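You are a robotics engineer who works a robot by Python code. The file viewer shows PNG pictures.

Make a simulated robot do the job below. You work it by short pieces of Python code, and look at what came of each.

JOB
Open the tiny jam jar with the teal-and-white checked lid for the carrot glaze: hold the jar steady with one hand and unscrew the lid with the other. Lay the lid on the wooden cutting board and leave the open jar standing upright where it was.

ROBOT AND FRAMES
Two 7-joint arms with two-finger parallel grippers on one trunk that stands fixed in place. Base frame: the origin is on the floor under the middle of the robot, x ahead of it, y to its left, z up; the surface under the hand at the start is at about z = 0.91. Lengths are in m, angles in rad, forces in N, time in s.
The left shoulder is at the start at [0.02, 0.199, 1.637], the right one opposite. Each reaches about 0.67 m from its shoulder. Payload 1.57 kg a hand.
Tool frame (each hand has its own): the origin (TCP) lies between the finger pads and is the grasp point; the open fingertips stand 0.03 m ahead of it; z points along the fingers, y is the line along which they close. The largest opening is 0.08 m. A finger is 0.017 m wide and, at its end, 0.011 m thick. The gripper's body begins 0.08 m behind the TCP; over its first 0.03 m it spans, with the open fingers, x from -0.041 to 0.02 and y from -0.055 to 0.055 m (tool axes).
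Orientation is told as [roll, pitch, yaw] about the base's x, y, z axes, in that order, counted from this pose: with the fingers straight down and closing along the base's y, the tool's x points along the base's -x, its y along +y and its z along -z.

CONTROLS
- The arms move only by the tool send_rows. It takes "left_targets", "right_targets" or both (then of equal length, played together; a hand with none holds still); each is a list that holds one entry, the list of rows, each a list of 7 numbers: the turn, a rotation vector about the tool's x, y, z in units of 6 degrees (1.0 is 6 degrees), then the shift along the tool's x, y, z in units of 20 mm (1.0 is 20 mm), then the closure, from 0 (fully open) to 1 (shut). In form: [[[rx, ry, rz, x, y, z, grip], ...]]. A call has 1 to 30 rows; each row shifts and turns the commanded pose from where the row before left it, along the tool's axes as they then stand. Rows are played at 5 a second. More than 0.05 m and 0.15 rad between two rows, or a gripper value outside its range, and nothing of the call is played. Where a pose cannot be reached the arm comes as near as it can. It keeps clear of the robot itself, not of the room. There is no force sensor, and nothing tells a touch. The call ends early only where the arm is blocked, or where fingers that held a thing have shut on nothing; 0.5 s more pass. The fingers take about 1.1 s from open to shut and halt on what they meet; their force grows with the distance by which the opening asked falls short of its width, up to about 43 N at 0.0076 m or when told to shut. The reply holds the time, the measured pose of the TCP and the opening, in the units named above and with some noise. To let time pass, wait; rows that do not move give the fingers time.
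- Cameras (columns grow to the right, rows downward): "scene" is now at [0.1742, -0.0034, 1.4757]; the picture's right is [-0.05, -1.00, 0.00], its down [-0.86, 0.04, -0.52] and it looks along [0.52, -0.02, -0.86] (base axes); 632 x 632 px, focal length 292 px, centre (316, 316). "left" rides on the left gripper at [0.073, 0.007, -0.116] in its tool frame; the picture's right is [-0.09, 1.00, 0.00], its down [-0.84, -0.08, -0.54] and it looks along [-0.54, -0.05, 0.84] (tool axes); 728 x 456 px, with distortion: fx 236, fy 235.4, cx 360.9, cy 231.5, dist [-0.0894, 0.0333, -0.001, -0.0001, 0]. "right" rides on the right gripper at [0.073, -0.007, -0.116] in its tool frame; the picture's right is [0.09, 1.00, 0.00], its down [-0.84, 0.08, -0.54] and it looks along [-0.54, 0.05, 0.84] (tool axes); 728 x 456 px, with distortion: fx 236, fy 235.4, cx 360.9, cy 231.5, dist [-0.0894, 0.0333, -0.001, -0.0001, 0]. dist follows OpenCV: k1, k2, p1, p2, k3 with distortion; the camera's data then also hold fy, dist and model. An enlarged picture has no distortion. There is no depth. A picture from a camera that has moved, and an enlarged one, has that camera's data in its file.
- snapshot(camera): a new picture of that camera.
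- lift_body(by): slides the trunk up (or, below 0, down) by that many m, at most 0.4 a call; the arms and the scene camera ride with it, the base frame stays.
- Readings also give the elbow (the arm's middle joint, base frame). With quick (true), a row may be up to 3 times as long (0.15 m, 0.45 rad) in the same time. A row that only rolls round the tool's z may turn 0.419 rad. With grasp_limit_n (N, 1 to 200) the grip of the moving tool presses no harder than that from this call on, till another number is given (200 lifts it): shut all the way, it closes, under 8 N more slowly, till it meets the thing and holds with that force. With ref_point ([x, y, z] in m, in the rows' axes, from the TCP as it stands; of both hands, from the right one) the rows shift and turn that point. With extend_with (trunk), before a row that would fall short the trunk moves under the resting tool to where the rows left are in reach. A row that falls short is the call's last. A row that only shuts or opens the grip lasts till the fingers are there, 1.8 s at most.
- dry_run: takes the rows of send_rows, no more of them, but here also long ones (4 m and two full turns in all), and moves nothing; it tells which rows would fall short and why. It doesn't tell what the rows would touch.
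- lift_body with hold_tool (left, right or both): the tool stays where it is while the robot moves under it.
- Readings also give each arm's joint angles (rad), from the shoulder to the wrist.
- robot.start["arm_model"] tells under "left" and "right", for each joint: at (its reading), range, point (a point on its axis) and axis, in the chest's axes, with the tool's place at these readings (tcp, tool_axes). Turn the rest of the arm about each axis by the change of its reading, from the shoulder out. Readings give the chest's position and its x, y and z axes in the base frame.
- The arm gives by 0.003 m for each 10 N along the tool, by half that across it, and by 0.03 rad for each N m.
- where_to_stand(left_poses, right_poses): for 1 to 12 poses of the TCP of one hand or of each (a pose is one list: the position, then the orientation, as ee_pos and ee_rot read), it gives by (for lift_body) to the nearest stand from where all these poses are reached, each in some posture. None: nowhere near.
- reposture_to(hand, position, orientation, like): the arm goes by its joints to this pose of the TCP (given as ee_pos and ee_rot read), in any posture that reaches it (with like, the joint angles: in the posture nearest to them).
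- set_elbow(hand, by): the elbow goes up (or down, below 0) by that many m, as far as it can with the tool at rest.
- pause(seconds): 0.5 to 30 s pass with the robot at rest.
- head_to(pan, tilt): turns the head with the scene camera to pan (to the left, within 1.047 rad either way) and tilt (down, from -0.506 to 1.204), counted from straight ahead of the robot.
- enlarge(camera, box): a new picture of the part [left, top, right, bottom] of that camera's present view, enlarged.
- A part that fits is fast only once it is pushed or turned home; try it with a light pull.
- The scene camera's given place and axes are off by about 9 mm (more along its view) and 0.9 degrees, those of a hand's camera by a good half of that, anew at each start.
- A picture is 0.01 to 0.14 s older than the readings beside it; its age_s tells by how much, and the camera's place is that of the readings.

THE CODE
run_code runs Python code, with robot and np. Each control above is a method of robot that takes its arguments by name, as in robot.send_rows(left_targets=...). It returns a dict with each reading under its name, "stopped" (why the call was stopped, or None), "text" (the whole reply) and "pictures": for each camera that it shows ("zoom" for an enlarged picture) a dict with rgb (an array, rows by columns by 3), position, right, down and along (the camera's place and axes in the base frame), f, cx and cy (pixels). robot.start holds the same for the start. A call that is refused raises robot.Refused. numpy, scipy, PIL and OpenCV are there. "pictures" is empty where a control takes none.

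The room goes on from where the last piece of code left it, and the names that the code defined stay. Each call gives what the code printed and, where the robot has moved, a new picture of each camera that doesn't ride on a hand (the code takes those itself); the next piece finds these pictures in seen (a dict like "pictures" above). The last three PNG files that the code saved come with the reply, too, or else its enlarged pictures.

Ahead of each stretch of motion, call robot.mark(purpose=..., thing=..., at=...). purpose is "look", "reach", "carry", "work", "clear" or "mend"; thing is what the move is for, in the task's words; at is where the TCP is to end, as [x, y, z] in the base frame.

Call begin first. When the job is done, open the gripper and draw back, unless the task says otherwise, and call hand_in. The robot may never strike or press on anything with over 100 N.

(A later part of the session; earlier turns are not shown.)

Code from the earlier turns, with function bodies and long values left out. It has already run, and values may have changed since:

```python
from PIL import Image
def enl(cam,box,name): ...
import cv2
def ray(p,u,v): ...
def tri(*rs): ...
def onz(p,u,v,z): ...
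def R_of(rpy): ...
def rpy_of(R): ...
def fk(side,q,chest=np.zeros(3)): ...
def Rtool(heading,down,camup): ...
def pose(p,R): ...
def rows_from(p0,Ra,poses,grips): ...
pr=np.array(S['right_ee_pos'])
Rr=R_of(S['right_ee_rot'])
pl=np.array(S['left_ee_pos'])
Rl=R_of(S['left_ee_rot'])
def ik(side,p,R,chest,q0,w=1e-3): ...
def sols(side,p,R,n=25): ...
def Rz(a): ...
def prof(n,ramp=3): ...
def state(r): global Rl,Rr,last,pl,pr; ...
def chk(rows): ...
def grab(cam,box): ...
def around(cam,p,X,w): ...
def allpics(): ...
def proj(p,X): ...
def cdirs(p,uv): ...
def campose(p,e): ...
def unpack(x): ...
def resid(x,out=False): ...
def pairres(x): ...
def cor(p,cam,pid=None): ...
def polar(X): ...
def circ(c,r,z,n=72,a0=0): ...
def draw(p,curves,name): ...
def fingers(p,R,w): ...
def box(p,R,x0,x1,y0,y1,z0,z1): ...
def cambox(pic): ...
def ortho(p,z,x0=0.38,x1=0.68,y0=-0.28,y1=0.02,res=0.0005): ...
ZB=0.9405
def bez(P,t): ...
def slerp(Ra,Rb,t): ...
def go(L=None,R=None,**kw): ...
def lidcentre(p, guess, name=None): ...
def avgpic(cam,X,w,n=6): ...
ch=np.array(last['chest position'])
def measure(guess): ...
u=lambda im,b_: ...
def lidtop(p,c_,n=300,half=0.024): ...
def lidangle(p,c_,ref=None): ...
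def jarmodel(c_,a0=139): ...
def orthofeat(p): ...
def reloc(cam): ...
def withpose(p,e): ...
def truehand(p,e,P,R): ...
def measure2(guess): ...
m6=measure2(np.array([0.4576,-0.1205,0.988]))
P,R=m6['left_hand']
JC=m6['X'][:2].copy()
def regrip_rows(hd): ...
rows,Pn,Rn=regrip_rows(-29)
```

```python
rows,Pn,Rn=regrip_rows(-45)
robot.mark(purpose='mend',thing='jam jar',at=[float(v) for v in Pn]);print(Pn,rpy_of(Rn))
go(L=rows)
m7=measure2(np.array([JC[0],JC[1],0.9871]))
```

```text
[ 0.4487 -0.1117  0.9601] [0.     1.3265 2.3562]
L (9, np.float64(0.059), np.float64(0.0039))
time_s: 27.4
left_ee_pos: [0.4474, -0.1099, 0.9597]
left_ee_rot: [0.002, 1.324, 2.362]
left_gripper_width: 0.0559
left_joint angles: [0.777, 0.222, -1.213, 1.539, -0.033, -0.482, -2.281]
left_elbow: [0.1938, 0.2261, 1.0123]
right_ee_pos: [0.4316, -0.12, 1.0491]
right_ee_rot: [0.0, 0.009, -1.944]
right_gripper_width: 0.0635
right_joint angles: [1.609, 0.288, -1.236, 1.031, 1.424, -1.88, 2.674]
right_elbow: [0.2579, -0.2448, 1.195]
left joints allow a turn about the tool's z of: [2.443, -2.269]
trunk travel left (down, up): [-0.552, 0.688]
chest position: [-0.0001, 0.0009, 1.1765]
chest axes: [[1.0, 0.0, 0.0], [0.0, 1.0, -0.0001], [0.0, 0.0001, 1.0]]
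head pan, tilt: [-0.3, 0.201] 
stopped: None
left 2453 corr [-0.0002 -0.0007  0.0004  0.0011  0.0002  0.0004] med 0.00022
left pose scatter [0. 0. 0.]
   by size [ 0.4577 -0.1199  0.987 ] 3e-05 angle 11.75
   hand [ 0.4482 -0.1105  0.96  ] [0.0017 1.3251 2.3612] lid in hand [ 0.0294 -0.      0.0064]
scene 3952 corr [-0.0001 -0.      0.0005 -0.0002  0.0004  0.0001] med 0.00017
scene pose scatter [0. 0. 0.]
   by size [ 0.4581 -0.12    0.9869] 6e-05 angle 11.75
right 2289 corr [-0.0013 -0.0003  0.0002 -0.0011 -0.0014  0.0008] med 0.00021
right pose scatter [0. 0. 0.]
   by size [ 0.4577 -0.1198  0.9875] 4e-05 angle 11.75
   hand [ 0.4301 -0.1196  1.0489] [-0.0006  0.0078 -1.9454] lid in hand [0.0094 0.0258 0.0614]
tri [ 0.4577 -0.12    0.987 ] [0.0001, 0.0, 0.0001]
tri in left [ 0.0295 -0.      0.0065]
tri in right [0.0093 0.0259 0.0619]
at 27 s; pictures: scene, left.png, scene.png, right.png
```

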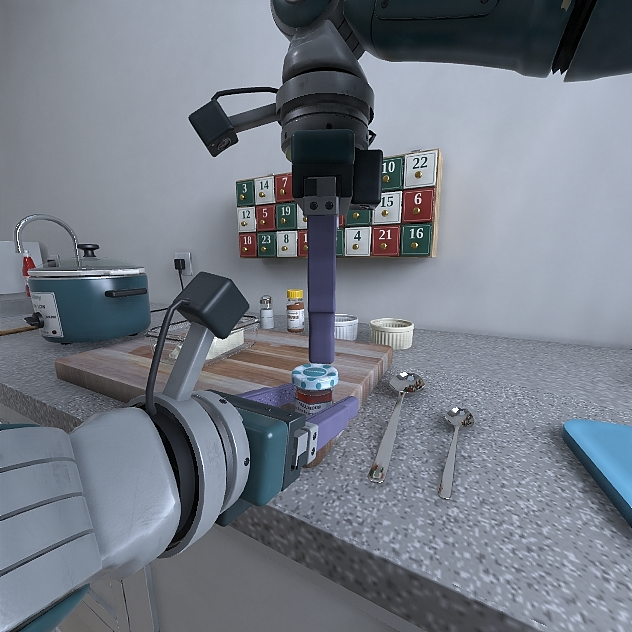

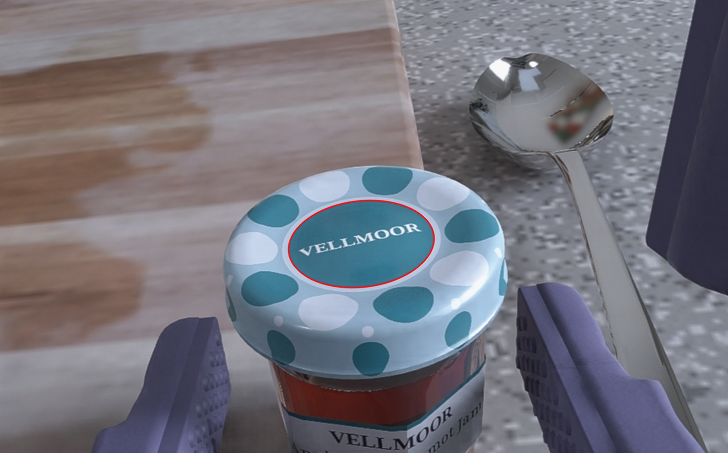

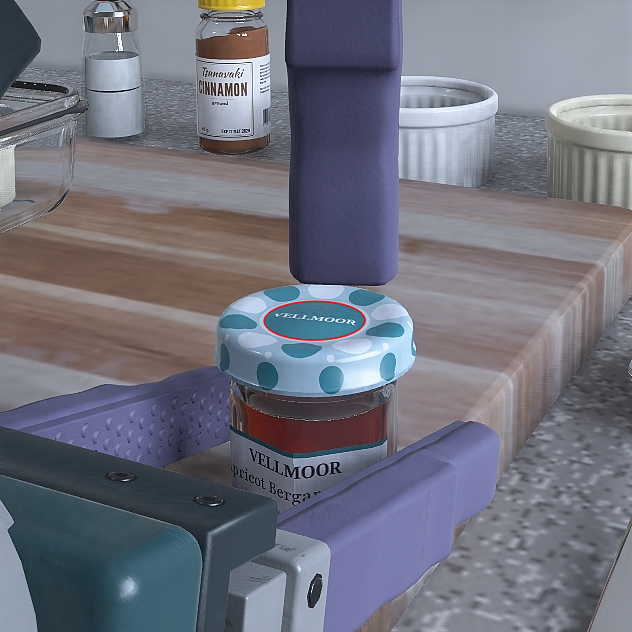

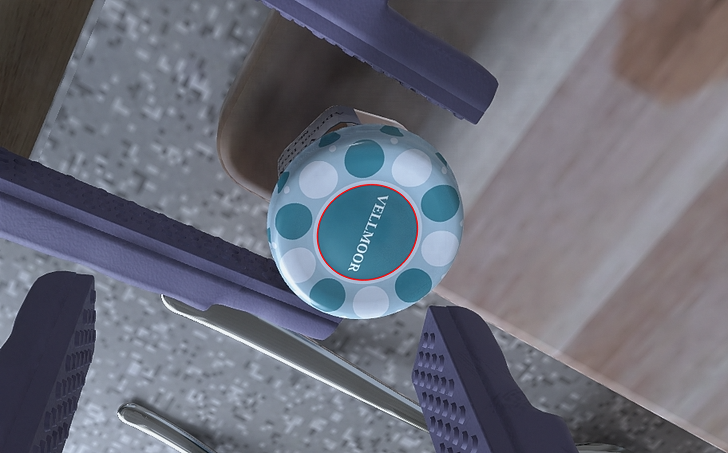

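```python
go(L=[[0,0,0,0,0,0,1.0]]*4)
m8=measure2(m7['X'])
```

```text
L (4, np.float64(0.0), np.float64(0.0))
time_s: 28.9
left_ee_pos: [0.4473, -0.11, 0.9598]
left_ee_rot: [0.002, 1.325, 2.359]
left_gripper_width: 0.0354
left_joint angles: [0.777, 0.22, -1.213, 1.539, -0.035, -0.482, -2.281]
left_elbow: [0.1938, 0.2261, 1.0123]
right_ee_pos: [0.4316, -0.12, 1.049]
right_ee_rot: [0.0, 0.01, -1.944]
right_gripper_width: 0.0635
right_joint angles: [1.609, 0.288, -1.236, 1.031, 1.424, -1.88, 2.674]
right_elbow: [0.2579, -0.2448, 1.195]
left joints allow a turn about the tool's z of: [2.443, -2.269]
trunk travel left (down, up): [-0.552, 0.688]
chest position: [-0.0001, 0.0009, 1.1765]
chest axes: [[1.0, 0.0, 0.0], [0.0, 1.0, 0.0], [0.0, 0.0, 1.0]]
head pan, tilt: [-0.3, 0.201] 
stopped: None
left 2529 corr [-0.0002 -0.0007  0.0004  0.0012  0.0001  0.0004] med 0.00022
left pose scatter [0. 0. 0.]
   by size [ 0.4579 -0.1198  0.9869] 3e-05 angle 11.75
   hand [ 0.4481 -0.1106  0.9601] [0.0014 1.3262 2.3579] lid in hand [ 0.0292 -0.0005  0.0066]
scene 4084 corr [-0.0001 -0.      0.0005 -0.0002  0.0003  0.0001] med 0.00017
scene pose scatter [0. 0. 0.]
   by size [ 0.4589 -0.12    0.9866] 7e-05 angle 11.75
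right 2302 corr [-0.0014 -0.0002  0.0001 -0.0009 -0.0013  0.0008] med 0.00021
right pose scatter [0. 0. 0.]
   by size [ 0.4579 -0.1197  0.9872] 1e-05 angle 11.75
   hand [ 0.4301 -0.1195  1.0489] [-0.0006  0.009  -1.9454] lid in hand [0.0094 0.026  0.0617]
tri [ 0.4579 -0.1197  0.987 ] [0.0001, 0.0001, 0.0001]
tri in left [ 0.0293 -0.0005  0.0066]
tri in right [0.0095 0.026  0.0619]
at 29 s; pictures: scene, left.png, scene.png, right.png
```

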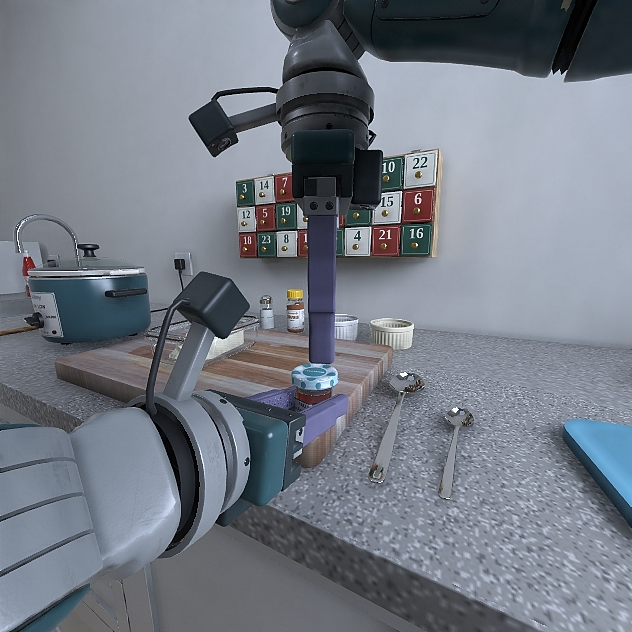

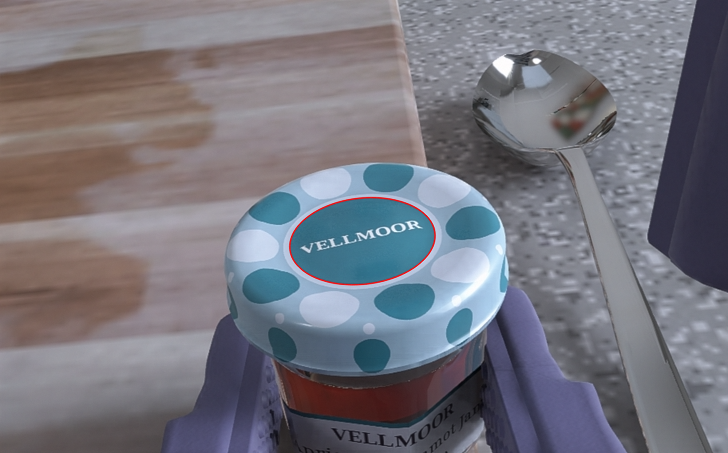

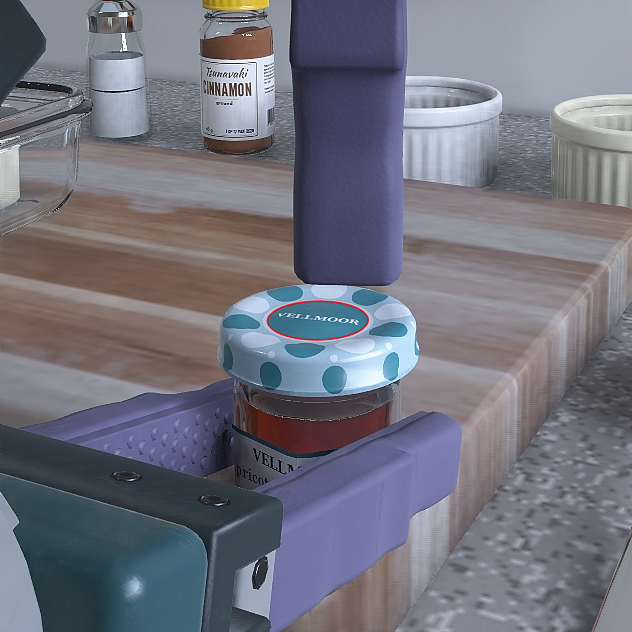

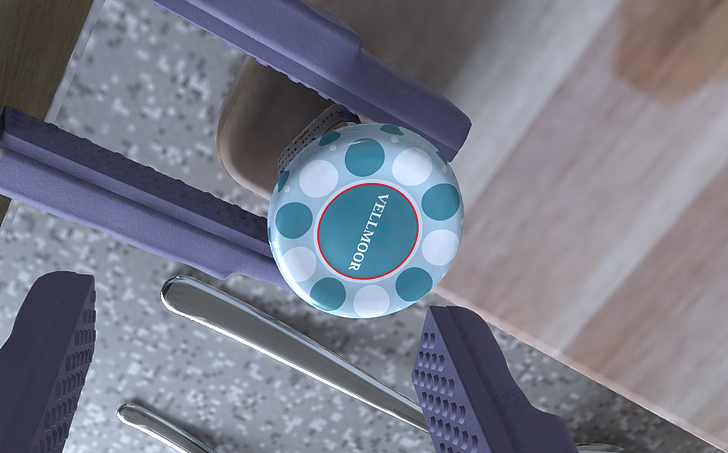

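```python
P,R=m8['right_hand'];R=R_of([0,0.003,-1.947])
LID=m8['X'].copy();PT=LID+[0,0,0.0228];RT=R_of([0,0,-2.05])
s=prof(9,3)
Rp=[(bez([P,PT+[0,0,0.035],PT+[0,0,0.02],PT],t),slerp(R,RT,t)) for t in s]
robot.mark(purpose='reach',thing='lid',at=[float(v) for v in PT]);print(PT)
go(R=rows_from(P,R,Rp,[0.22]*9))
m9=measure2(LID)
```

```text
[ 0.4579 -0.1197  1.0098]
R (9, np.float64(0.017), np.float64(0.0082))
time_s: 31.2
left_ee_pos: [0.4474, -0.1099, 0.9599]
left_ee_rot: [0.003, 1.324, 2.362]
left_gripper_width: 0.0354
left_joint angles: [0.768, 0.218, -1.211, 1.527, -0.044, -0.469, -2.279]
left_elbow: [0.1935, 0.2253, 1.0184]
right_ee_pos: [0.458, -0.1218, 1.0106]
right_ee_rot: [-0.002, 0.004, -2.05]
right_gripper_width: 0.0635
right_joint angles: [1.518, 0.168, -1.175, 0.77, 1.253, -1.794, 2.604]
right_elbow: [0.2612, -0.2161, 1.1793]
right joints allow a turn about the tool's z of: [0.349, -5.585]
trunk travel left (down, up): [-0.552, 0.688]
chest position: [0.0008, -0.0005, 1.1795]
chest axes: [[1.0, 0.0, -0.0001], [0.0, 1.0, 0.0], [0.0001, 0.0, 1.0]]
head pan, tilt: [-0.3, 0.201] 
stopped: None
left 3090 corr [-0.0003 -0.0008  0.0004  0.0013  0.0003  0.0004] med 0.00019
left pose scatter [0. 0. 0.]
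   by size [ 0.4579 -0.1196  0.9871] 6e-05 angle 10.75
   hand [ 0.4482 -0.1105  0.9603] [0.0029 1.3252 2.3613] lid in hand [ 0.0293 -0.0004  0.0064]
scene 4058 corr [-0.0001 -0.      0.0004 -0.0002  0.0003  0.0002] med 0.00018
scene pose scatter [0. 0. 0.]
   by size [ 0.464  -0.1218  0.9844] 0.00017 angle 301.5
right 1528 corr [-0.0021 -0.0005 -0.0001  0.0004 -0.0017  0.0001] med 0.00026
right pose scatter [0. 0. 0.]
   by size [ 0.458  -0.1196  0.9875] 2e-05 angle 11.75
   hand [ 0.456  -0.1205  1.0104] [-0.0034  0.0042 -2.051 ] lid in hand [0.0016 0.0014 0.023 ]
tri [ 0.458  -0.1198  0.987 ] [0.0001, 0.0001, 0.0]
tri in left [ 0.0293 -0.0003  0.0066]
tri in right [0.0014 0.0015 0.0234]
at 31 s; pictures: scene, left.png, scene.png, right.png
```

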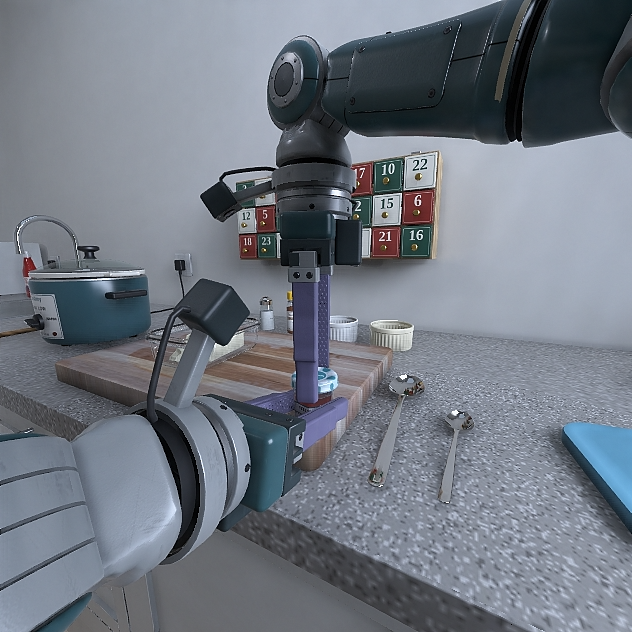

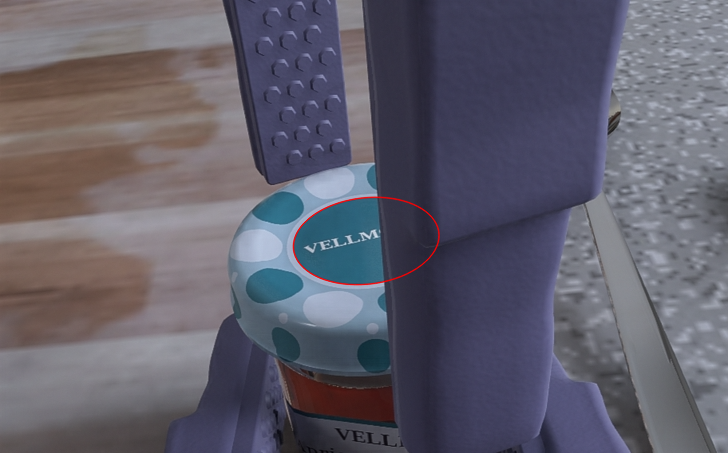

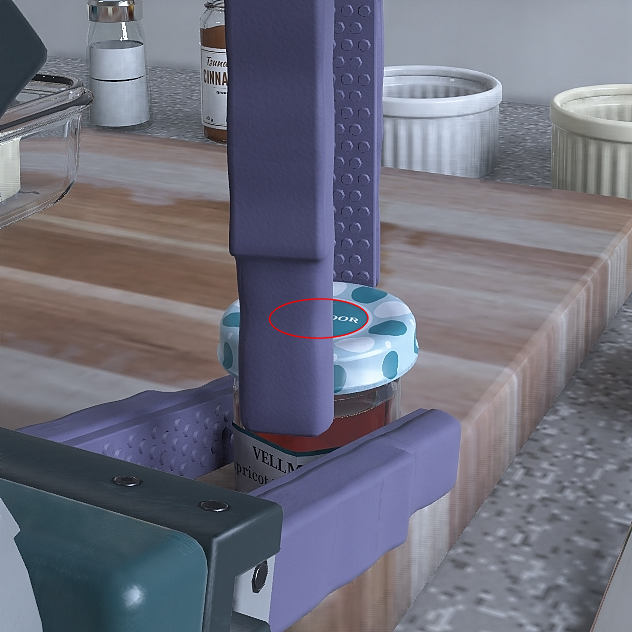

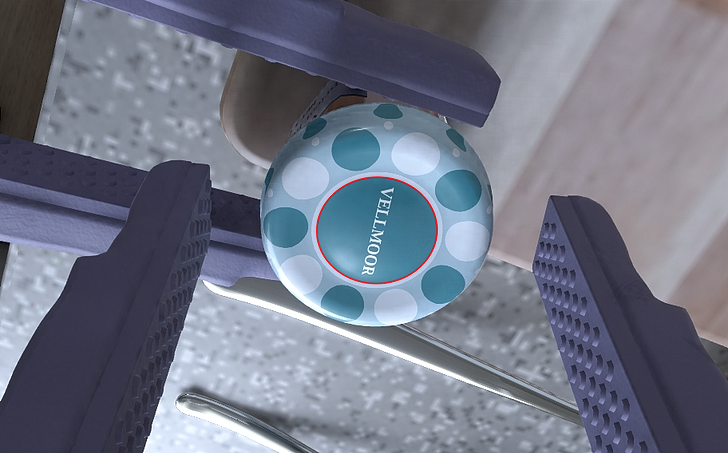

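```python
P,R=m9['right_hand']
pp={}
for k,w in (('left',260),('scene',90),('right',170)):
    e,_=reloc(k);p=withpose(avgpic(k,m9['X']-[0,0,0.005],w,1),e);pp[k]=p;draw(p,fingers(P,R,0.0635)+[circ(m9['X'],0.0225,m9['X'][2]-0.0075)],k+'.png')
```

```text
left 3147 corr [-0.0002 -0.0008  0.0004  0.0013  0.0002  0.0004] med 0.00019
left pose scatter [0. 0. 0.]
scene 4042 corr [-0.0001  0.      0.0004 -0.0001  0.0004  0.0002] med 0.00018
scene pose scatter [0. 0. 0.]
right 1513 corr [-0.0021 -0.0005 -0.0001  0.0002 -0.0017  0.0001] med 0.00026
right pose scatter [0. 0. 0.]
at 31 s; pictures: left.png, scene.png, right.png
```

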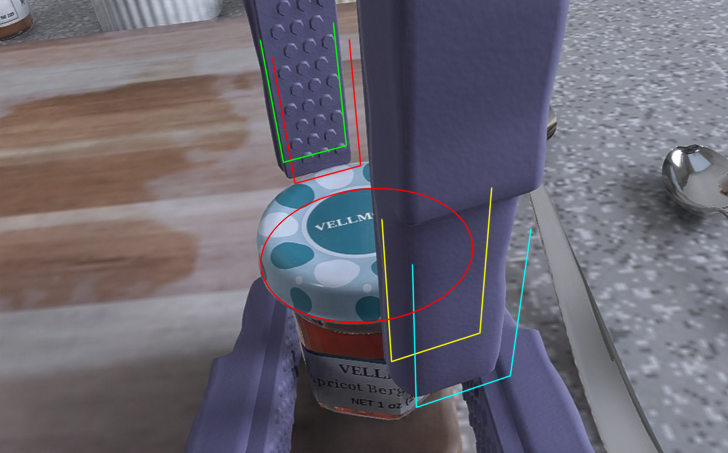

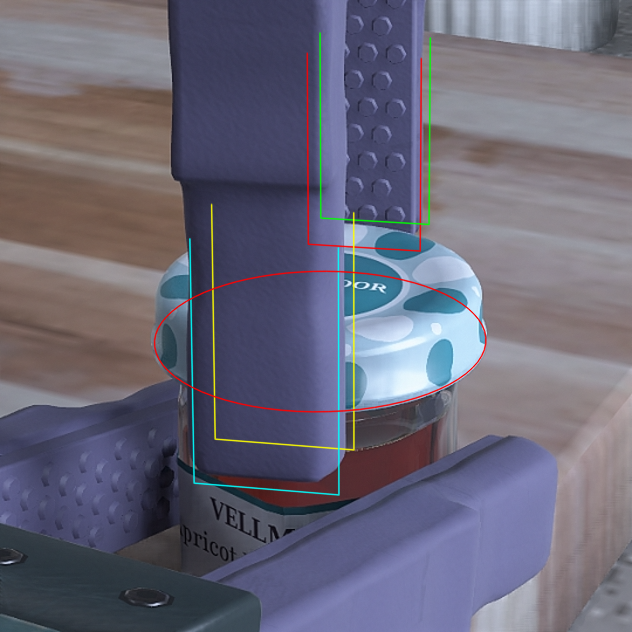

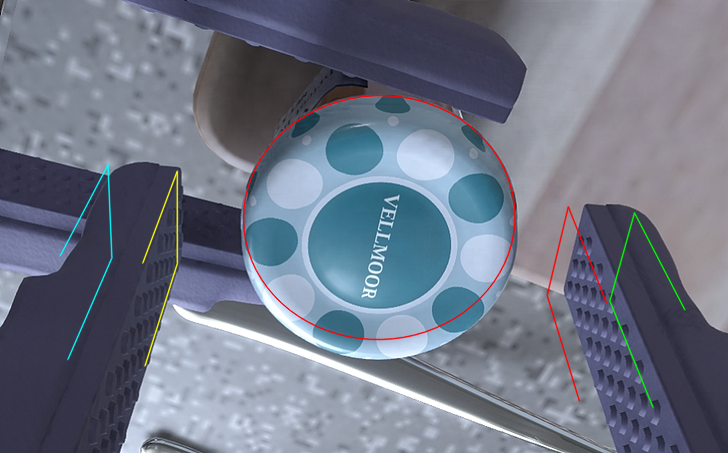

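```python
go(R=[[0,0,0,0.0008/0.02,0,0.001/0.02,0.22]]+[[0,0,0,0,0,0,1.0]]*4)
m10=measure2(LID)
```

```text
R (5, np.float64(0.0), np.float64(0.0013))
time_s: 32.9
left_ee_pos: [0.4473, -0.1099, 0.9598]
left_ee_rot: [0.003, 1.324, 2.362]
left_gripper_width: 0.0354
left_joint angles: [0.768, 0.218, -1.211, 1.529, -0.045, -0.469, -2.279]
left_elbow: [0.1935, 0.2253, 1.0184]
right_ee_pos: [0.4581, -0.1203, 1.0099]
right_ee_rot: [0.0, 0.004, -2.05]
right_gripper_width: 0.044
right_joint angles: [1.517, 0.164, -1.175, 0.766, 1.251, -1.791, 2.604]
right_elbow: [0.2607, -0.2151, 1.1765]
right joints allow a turn about the tool's z of: [0.349, -5.585]
trunk travel left (down, up): [-0.552, 0.688]
chest position: [0.0007, -0.0005, 1.1795]
chest axes: [[1.0, 0.0, -0.0001], [0.0, 1.0, 0.0], [0.0001, 0.0, 1.0]]
head pan, tilt: [-0.3, 0.201] 
stopped: None
left 3315 corr [-0.0002 -0.0007  0.0004  0.0013  0.0002  0.0004] med 0.00019
left pose scatter [0. 0. 0.]
   by size [ 0.4595 -0.1208  0.9856] 0.00015 angle 10.25
   hand [ 0.4481 -0.1105  0.9601] [0.0027 1.3252 2.3611] lid in hand [ 0.0284 -0.0007  0.0087]
scene 4042 corr [-0.0001  0.      0.0004  0.0001  0.0003  0.0002] med 0.00018
scene pose scatter [0. 0. 0.]
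   by size [ 0.4708 -0.1244  0.9813] 0.0002 angle 302.5
right 1392 corr [-0.0011 -0.0006  0.0006  0.0008 -0.002  -0.001 ] med 0.00028
right pose scatter [0. 0. 0.]
   by size [ 0.4579 -0.1196  0.9874] 3e-05 angle 11.75
   hand [ 0.4569 -0.1195  1.009 ] [-0.0023  0.0046 -2.0503] lid in hand [0.0003 0.0009 0.0217]
tri [ 0.458  -0.1199  0.9869] [0.0004, 0.0004, 0.0002]
tri in left [ 0.0293 -0.0003  0.0068]
tri in right [0.     0.0011 0.0221]
at 33 s; pictures: scene, left.png, scene.png, right.png
```

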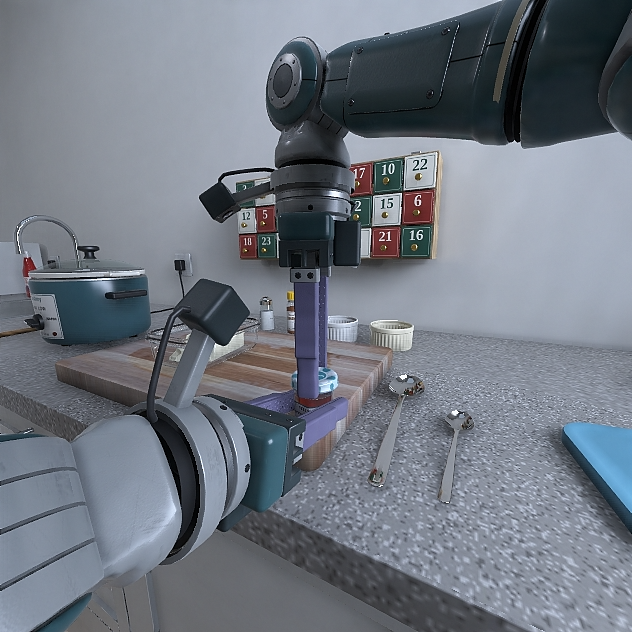

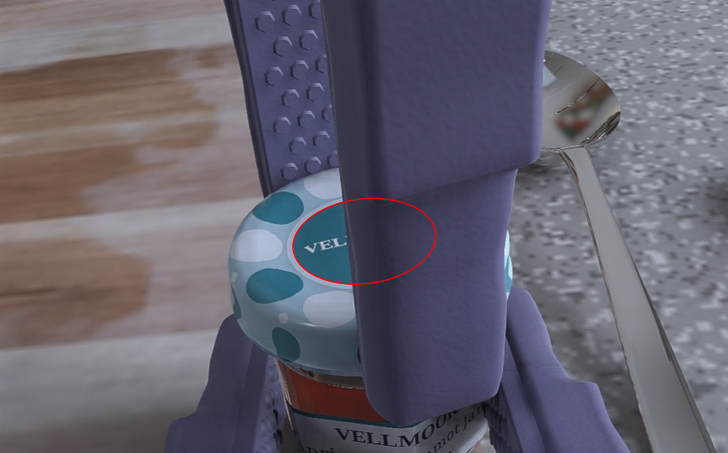

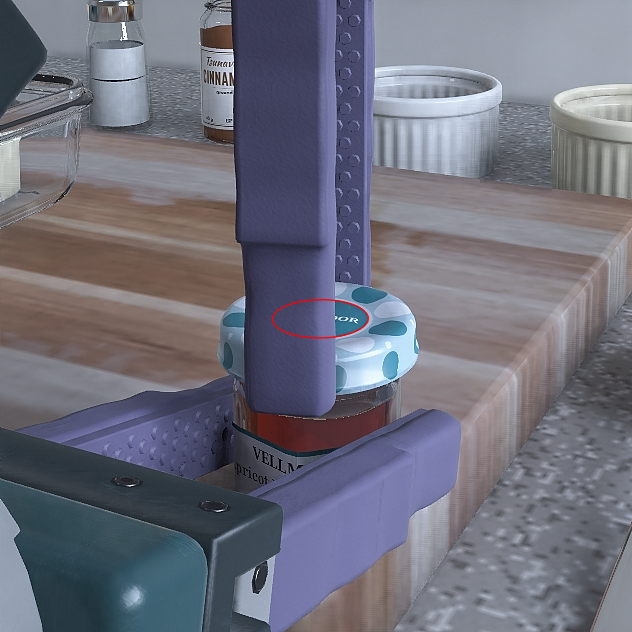

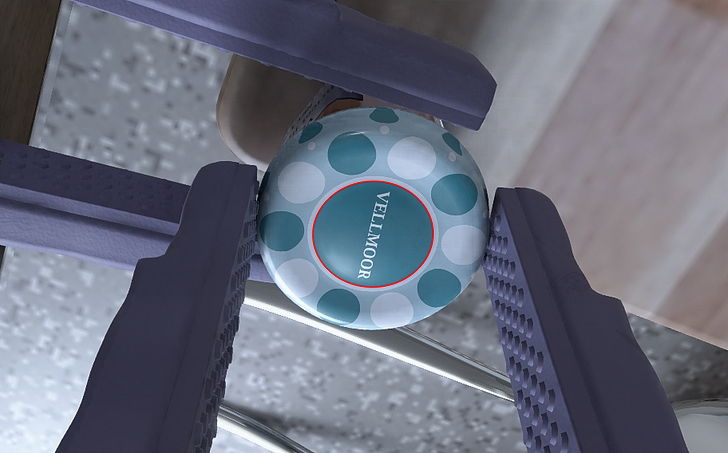

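```python
def turn_rows(deg,n,rise,ramp=2,g=1.0):
    ds=np.diff(np.r_[0,prof(n,ramp)]);return [[0,0,float(-deg/6*d),0,0,float(-rise/0.02*d),g] for d in ds]
robot.mark(purpose='work',thing='lid',at=[float(v) for v in pr])
go(R=turn_rows(90,13,0.0006))
m11=measure2(LID+[0,0,0.0005])
Image.fromarray(grab('left',[290,150,470,263])['rgb']).save('left.png')
```

```text
R (13, np.float64(0.143), np.float64(0.0001))
time_s: 35.8
left_ee_pos: [0.4476, -0.1094, 0.9611]
left_ee_rot: [0.001, 1.326, 2.364]
left_gripper_width: 0.0351
left_joint angles: [0.763, 0.215, -1.203, 1.527, -0.044, -0.471, -2.288]
left_elbow: [0.1916, 0.2243, 1.0171]
right_ee_pos: [0.4581, -0.1192, 1.0113]
right_ee_rot: [0.001, 0.002, -0.483]
right_gripper_width: 0.044
right_joint angles: [1.552, 0.168, -1.257, 0.756, 1.328, -1.768, 1.045]
right_elbow: [0.2596, -0.2153, 1.1864]
right joints allow a turn about the tool's z of: [1.92, -4.014]
trunk travel left (down, up): [-0.552, 0.688]
chest position: [0.0008, -0.0005, 1.1791]
chest axes: [[1.0, 0.0, -0.0001], [0.0, 1.0, 0.0], [0.0001, 0.0, 1.0]]
head pan, tilt: [-0.3, 0.201] 
stopped: None
left 3683 corr [-0.0007 -0.0004  0.0005 -0.0011 -0.0003 -0.001 ] med 0.00019
left pose scatter [0. 0. 0.]
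   by size [ 0.4584 -0.1192  0.9891] 3e-05 angle 101.25
   hand [ 0.4485 -0.1093  0.961 ] [0.0029 1.325  2.3669] lid in hand [0.0307 0.0001 0.0068]
scene 4116 corr [-0.0001  0.0001  0.0005  0.      0.0003  0.0001] med 0.00017
scene pose scatter [0. 0. 0.]
   by size [ 0.4582 -0.1191  0.9892] 7e-05 angle 101.0
right 4809 corr [-0.0007  0.0004  0.0003 -0.0007  0.0007  0.001 ] med 0.00021
right pose scatter [0. 0. 0.]
   by size [ 0.4585 -0.1192  0.9894] 3e-05 angle 101.5
   hand [ 0.4584 -0.12    1.0113] [ 0.0022  0.0014 -0.4835] lid in hand [0.0003 0.0007 0.022 ]
tri [ 0.4586 -0.1193  0.989 ] [0.0, 0.0, 0.0]
tri in left [0.0306 0.     0.007 ]
tri in right [0.0001 0.0007 0.0224]
at 36 s; pictures: scene, scene.png, right.png, left.png
```

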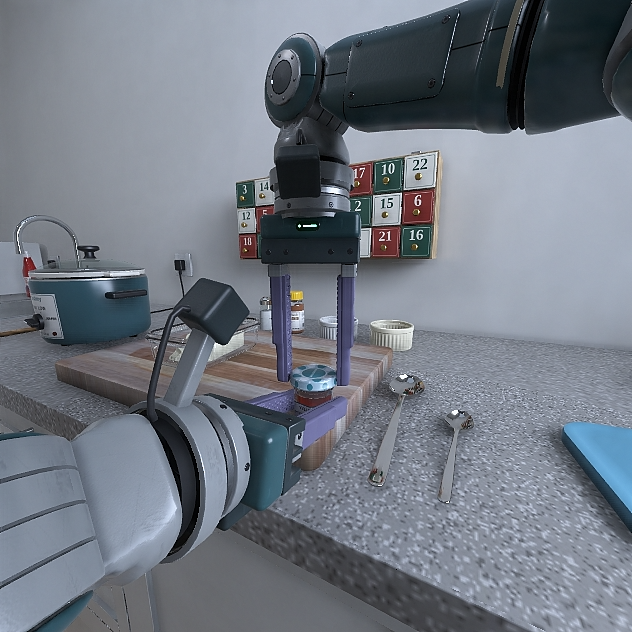

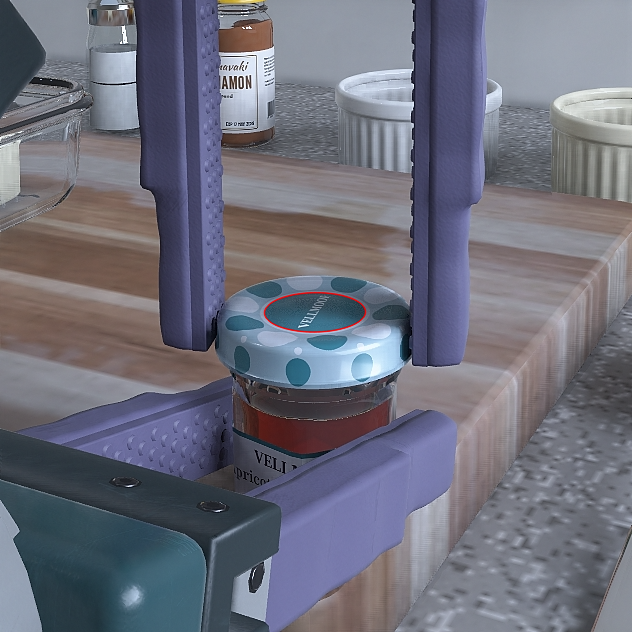

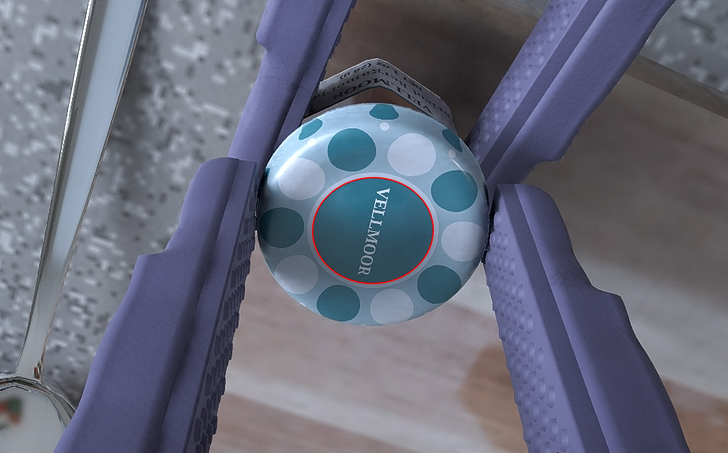

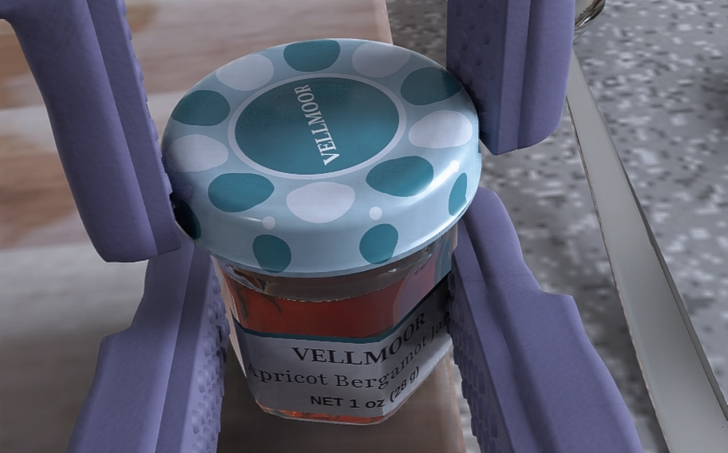

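```python
def leftview(p,P,R):
    # resample a left-camera picture into fixed camera coordinates
    u,v=np.meshgrid(np.linspace(-0.22,0.30,624),np.linspace(-0.33,0.12,540))
    return cv2.remap(p['rgb'],(p['cx']+p['f']*u-.5).astype('f4'),(p['cy']+p['f']*v-.5).astype('f4'),cv2.INTER_CUBIC)
lv11=grab('left',[270,145,470,270])
Image.fromarray(np.hstack([leftview(m8['left'][0],0,0),leftview(lv11,0,0)])).save('a.png')
Image.fromarray(grab('scene',[285,355,345,415])['rgb']).save('b.png')
```

```text
at 36 s; pictures: a.png, b.png
```

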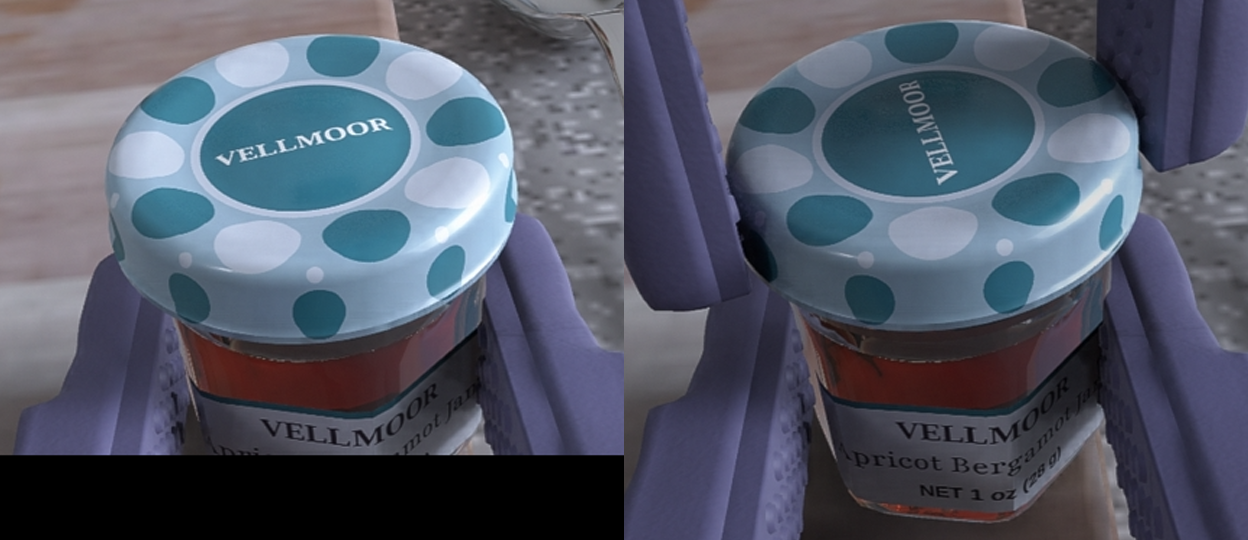

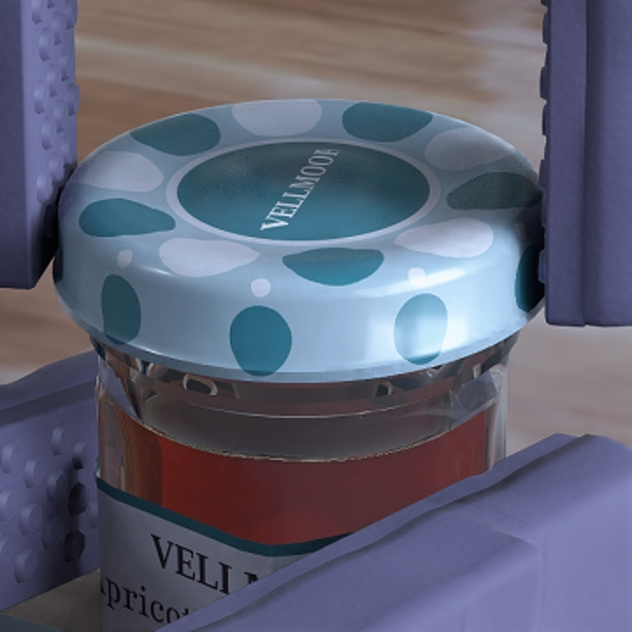

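```python
go(R=turn_rows(210,16,0.0036))
m12=measure2(LID+[0.0005,0.0005,0.0055])
lv12=grab('left',[270,135,470,260])
Image.fromarray(np.hstack([leftview(lv11,0,0),leftview(lv12,0,0)])).save('left.png')
```

```text
R (16, np.float64(0.262), np.float64(0.0003))
time_s: 39.5
left_ee_pos: [0.4472, -0.1097, 0.9603]
left_ee_rot: [0.001, 1.324, 2.362]
left_gripper_width: 0.0351
left_joint angles: [0.773, 0.22, -1.204, 1.545, -0.023, -0.485, -2.299]
left_elbow: [0.1945, 0.2275, 1.0087]
right_ee_pos: [0.4589, -0.1207, 1.0134]
right_ee_rot: [-0.003, -0.003, -3.098]
right_gripper_width: 0.044
right_joint angles: [1.621, 0.169, -1.398, 0.728, 1.47, -1.73, -2.628]
right_elbow: [0.2599, -0.2158, 1.1923]
right joints allow a turn about the tool's z of: [5.585, -0.349]
trunk travel left (down, up): [-0.552, 0.688]
chest position: [0.0002, -0.0001, 1.1756]
chest axes: [[1.0, 0.0, 0.0], [0.0, 1.0, 0.0], [0.0, 0.0, 1.0]]
head pan, tilt: [-0.3, 0.201] 
stopped: None
left 3425 corr [-0.0014 -0.0007  0.0017  0.0001 -0.0008 -0.002 ] med 0.00019
left pose scatter [0. 0. 0.]
   by size [ 0.4581 -0.1198  0.992 ] 5e-05 angle 312.5
   hand [ 0.4496 -0.1098  0.9597] [0.0043 1.3243 2.3671] lid in hand [0.0345 0.0012 0.0048]
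scene 3912 corr [-0.0001  0.      0.0005 -0.0003  0.0003  0.    ] med 0.00018
scene pose scatter [0. 0. 0.]
   by size [ 0.4611 -0.1205  0.9909] 0.0001 angle 311.5
right 3575 corr [-0.0025  0.0006  0.0009 -0.0015  0.0002  0.0004] med 0.00018
right pose scatter [0. 0. 0.]
   by size [ 0.458  -0.1194  0.9929] 4e-05 angle 311.75
   hand [ 0.4574 -0.1184  1.0131] [-0.0025 -0.0044 -3.0982] lid in hand [0.0006 0.0011 0.0202]
tri [ 0.4577 -0.1195  0.9923] [0.0, 0.0, 0.0]
tri in left [0.0347 0.0012 0.0042]
tri in right [0.0003 0.0011 0.0208]
at 39 s; pictures: scene, scene.png, right.png, left.png
```

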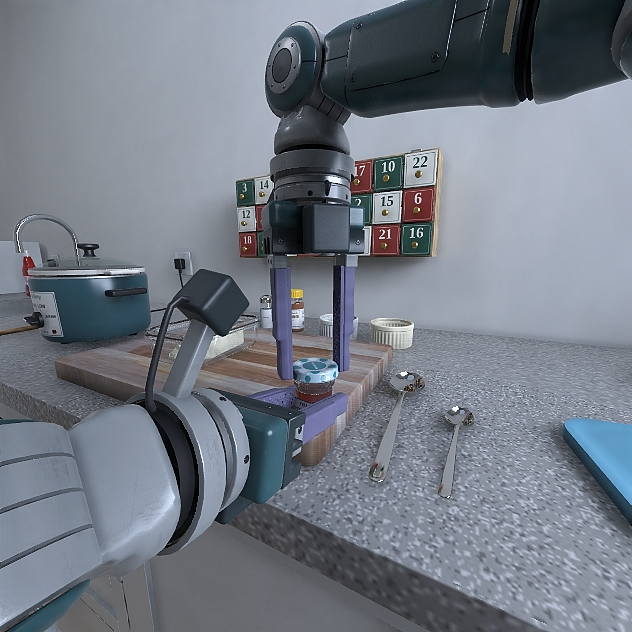

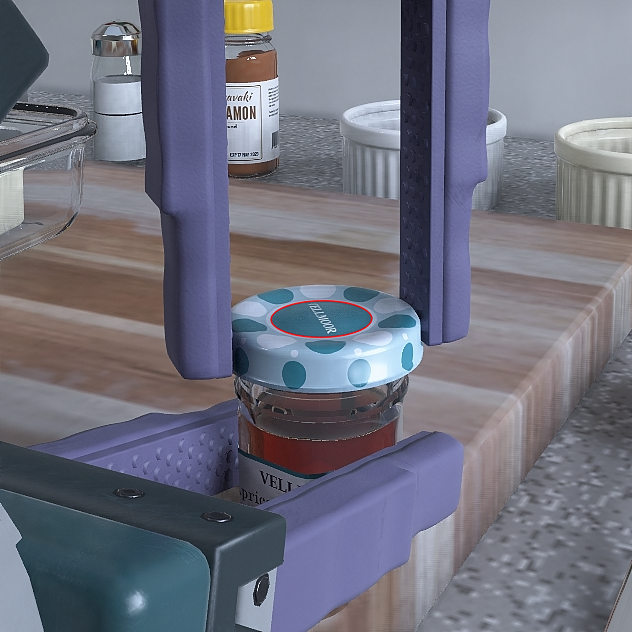

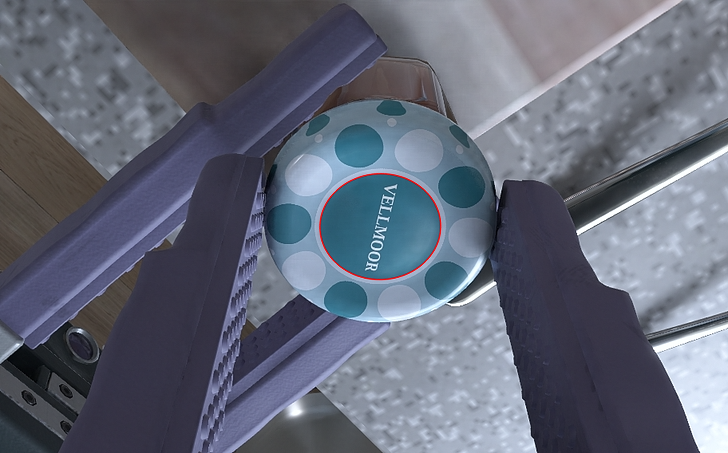

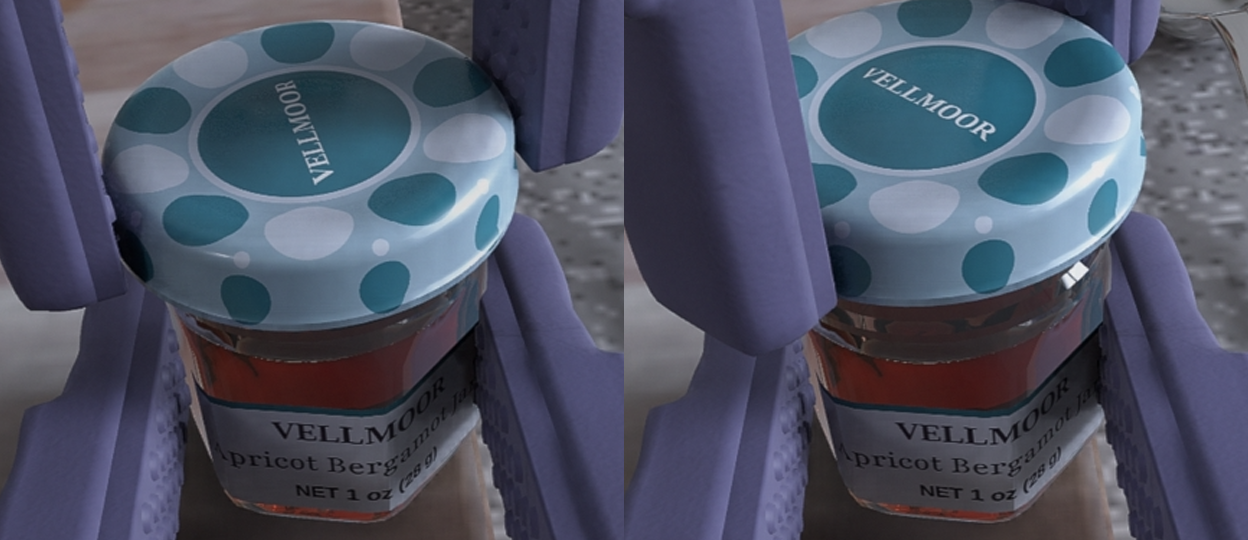

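```python
robot.mark(purpose='work',thing='lid',at=[float(v) for v in pr+[0,0,0.006]])
go(R=[[0,0,0,0,0,-0.1,1.0]]*3)
m13=measure2(m12['X']+[0,0,0.0055])
Image.fromarray(grab('left',[250,120,490,270])['rgb']).save('left.png')
```

```text
R (3, np.float64(0.0), np.float64(0.002))
time_s: 40.4
left_ee_pos: [0.4472, -0.1098, 0.9603]
left_ee_rot: [0.003, 1.324, 2.362]
left_gripper_width: 0.0351
left_joint angles: [0.773, 0.22, -1.204, 1.543, -0.023, -0.485, -2.299]
left_elbow: [0.1945, 0.2275, 1.0087]
right_ee_pos: [0.4567, -0.12, 1.0212]
right_ee_rot: [-0.002, 0.0, -3.1]
right_gripper_width: 0.044
right_joint angles: [1.634, 0.166, -1.391, 0.723, 1.471, -1.742, -2.628]
right_elbow: [0.2582, -0.2125, 1.1938]
right joints allow a turn about the tool's z of: [5.585, -0.349]
trunk travel left (down, up): [-0.552, 0.688]
chest position: [0.0002, -0.0001, 1.1756]
chest axes: [[1.0, 0.0, 0.0], [0.0, 1.0, 0.0], [0.0, 0.0, 1.0]]
head pan, tilt: [-0.3, 0.201] 
stopped: None
left 3526 corr [-0.0014 -0.0007  0.0016  0.0001 -0.0007 -0.002 ] med 0.00019
left pose scatter [0. 0. 0.]
   by size [ 0.4578 -0.1197  0.9985] 5e-05 angle 312.5
   hand [ 0.4495 -0.1099  0.9598] [0.0064 1.3243 2.3672] lid in hand [0.0407 0.0011 0.003 ]
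scene 3880 corr [-0.0001  0.      0.0005 -0.0003  0.0003  0.    ] med 0.00017
scene pose scatter [0. 0. 0.]
   by size [ 0.4603 -0.1202  0.9979] 9e-05 angle 311.5
right 3737 corr [-0.0017 -0.0002  0.0005 -0.0016 -0.0023  0.0001] med 0.00018
right pose scatter [0. 0. 0.]
   by size [ 0.4577 -0.1193  0.9993] 4e-05 angle 311.75
   hand [ 0.4561 -0.118   1.0209] [-0.0037 -0.0018 -3.1013] lid in hand [0.0016 0.0014 0.0215]
tri [ 0.4575 -0.1193  0.9989] [0.0001, 0.0001, 0.0]
tri in left [0.0409 0.0011 0.0024]
tri in right [0.0013 0.0014 0.022 ]
at 40 s; pictures: scene, scene.png, right.png, left.png
```

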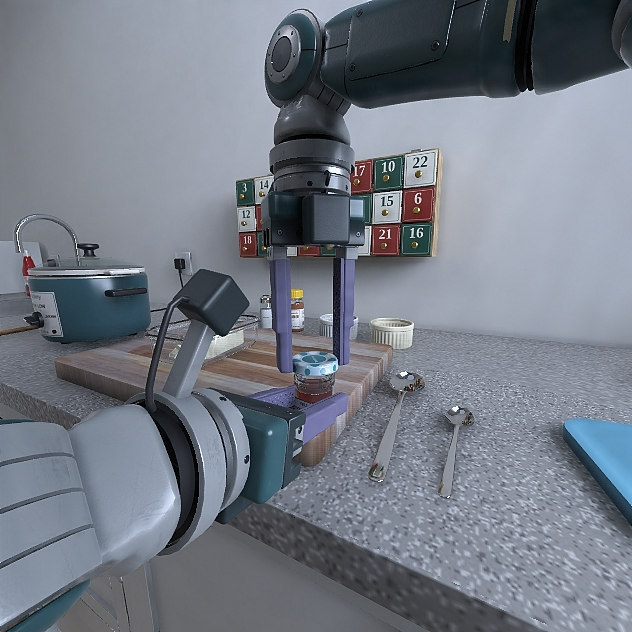

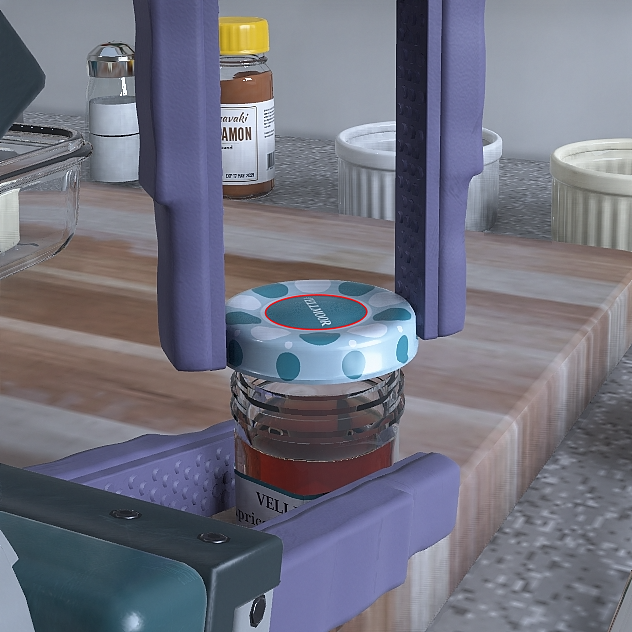

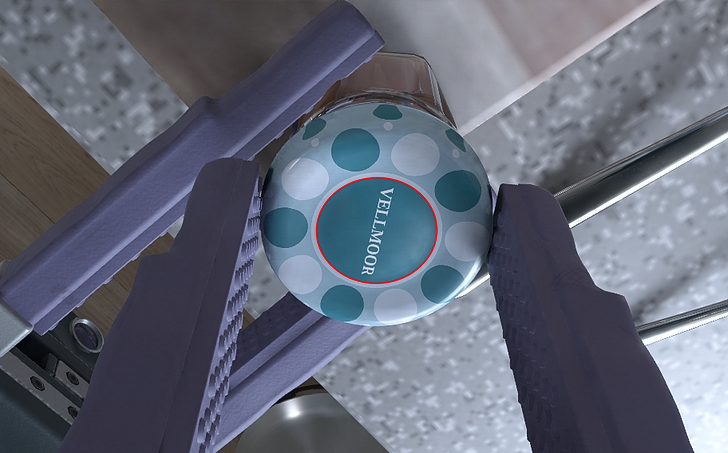

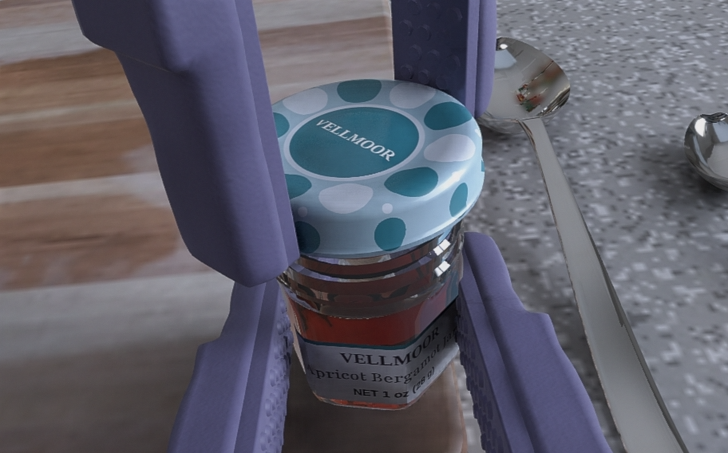

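```python
P,R=pr.copy(),Rr.copy();PA=np.array([0.447,-0.165,1.038]);s=prof(6,2)
robot.mark(purpose='carry',thing='lid',at=[float(v) for v in PA])
ok=go(R=rows_from(P,R,[(bez([P,P+[0,-0.004,0.017],PA],t),R) for t in s],[1.0]*6))
if ok:
    robot.mark(purpose='carry',thing='jam jar',at=[0.538,-0.113,0.960])
    go(L=rows_from(pl,Rl,[(pl+np.array(d_),Rl) for d_ in ([0,0,0.002],[0.001,0,0.0045],[0.003,0,0.0065])],[1.0]*3))
lv14=grab('left',[270,135,470,260])
Image.fromarray(np.hstack([leftview(lv12,0,0),leftview(lv14,0,0)])).save('left.png')
Image.fromarray(grab('scene',[280,315,410,445])['rgb']).save('scene.png')
Image.fromarray(robot.snapshot(camera='right')['pictures']['right']['rgb']).save('right.png')
```

```text
R (6, np.float64(0.0), np.float64(0.0142))
time_s: 42.5
left_ee_pos: [0.4472, -0.1097, 0.9603]
left_ee_rot: [0.001, 1.324, 2.362]
left_gripper_width: 0.0351
left_joint angles: [0.768, 0.218, -1.204, 1.538, -0.028, -0.478, -2.297]
left_elbow: [0.1945, 0.2291, 1.0129]
right_ee_pos: [0.4484, -0.1653, 1.0383]
right_ee_rot: [-0.002, -0.002, -3.1]
right_gripper_width: 0.044
right_joint angles: [1.609, 0.342, -1.276, 0.913, 1.408, -1.836, -2.628]
right_elbow: [0.2538, -0.2565, 1.1962]
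right joints allow a turn about the tool's z of: [5.585, -0.349]
trunk travel left (down, up): [-0.552, 0.688]
chest position: [0.0008, 0.0008, 1.1773]
chest axes: [[1.0, 0.0, -0.0001], [0.0, 1.0, 0.0], [0.0001, 0.0, 1.0]]
head pan, tilt: [-0.3, 0.201] 
stopped: None
L (3, np.float64(0.0), np.float64(0.0028))
time_s: 43.4
left_ee_pos: [0.4505, -0.1102, 0.9679]
left_ee_rot: [0.001, 1.324, 2.36]
left_gripper_width: 0.0351
left_joint angles: [0.796, 0.222, -1.211, 1.543, -0.002, -0.49, -2.299]
left_elbow: [0.1959, 0.2262, 1.0147]
right_ee_pos: [0.4484, -0.1651, 1.0384]
right_ee_rot: [-0.002, -0.002, -3.1]
right_gripper_width: 0.044
right_joint angles: [1.609, 0.342, -1.276, 0.913, 1.408, -1.836, -2.628]
right_elbow: [0.2538, -0.2565, 1.1962]
left joints allow a turn about the tool's z of: [2.443, -2.269]
trunk travel left (down, up): [-0.552, 0.688]
chest position: [0.0008, 0.0008, 1.1773]
chest axes: [[1.0, 0.0, -0.0001], [0.0, 1.0, 0.0], [0.0001, 0.0, 1.0]]
head pan, tilt: [-0.3, 0.201] 
stopped: None
at 43 s; pictures: scene, left.png, scene.png, right.png
```

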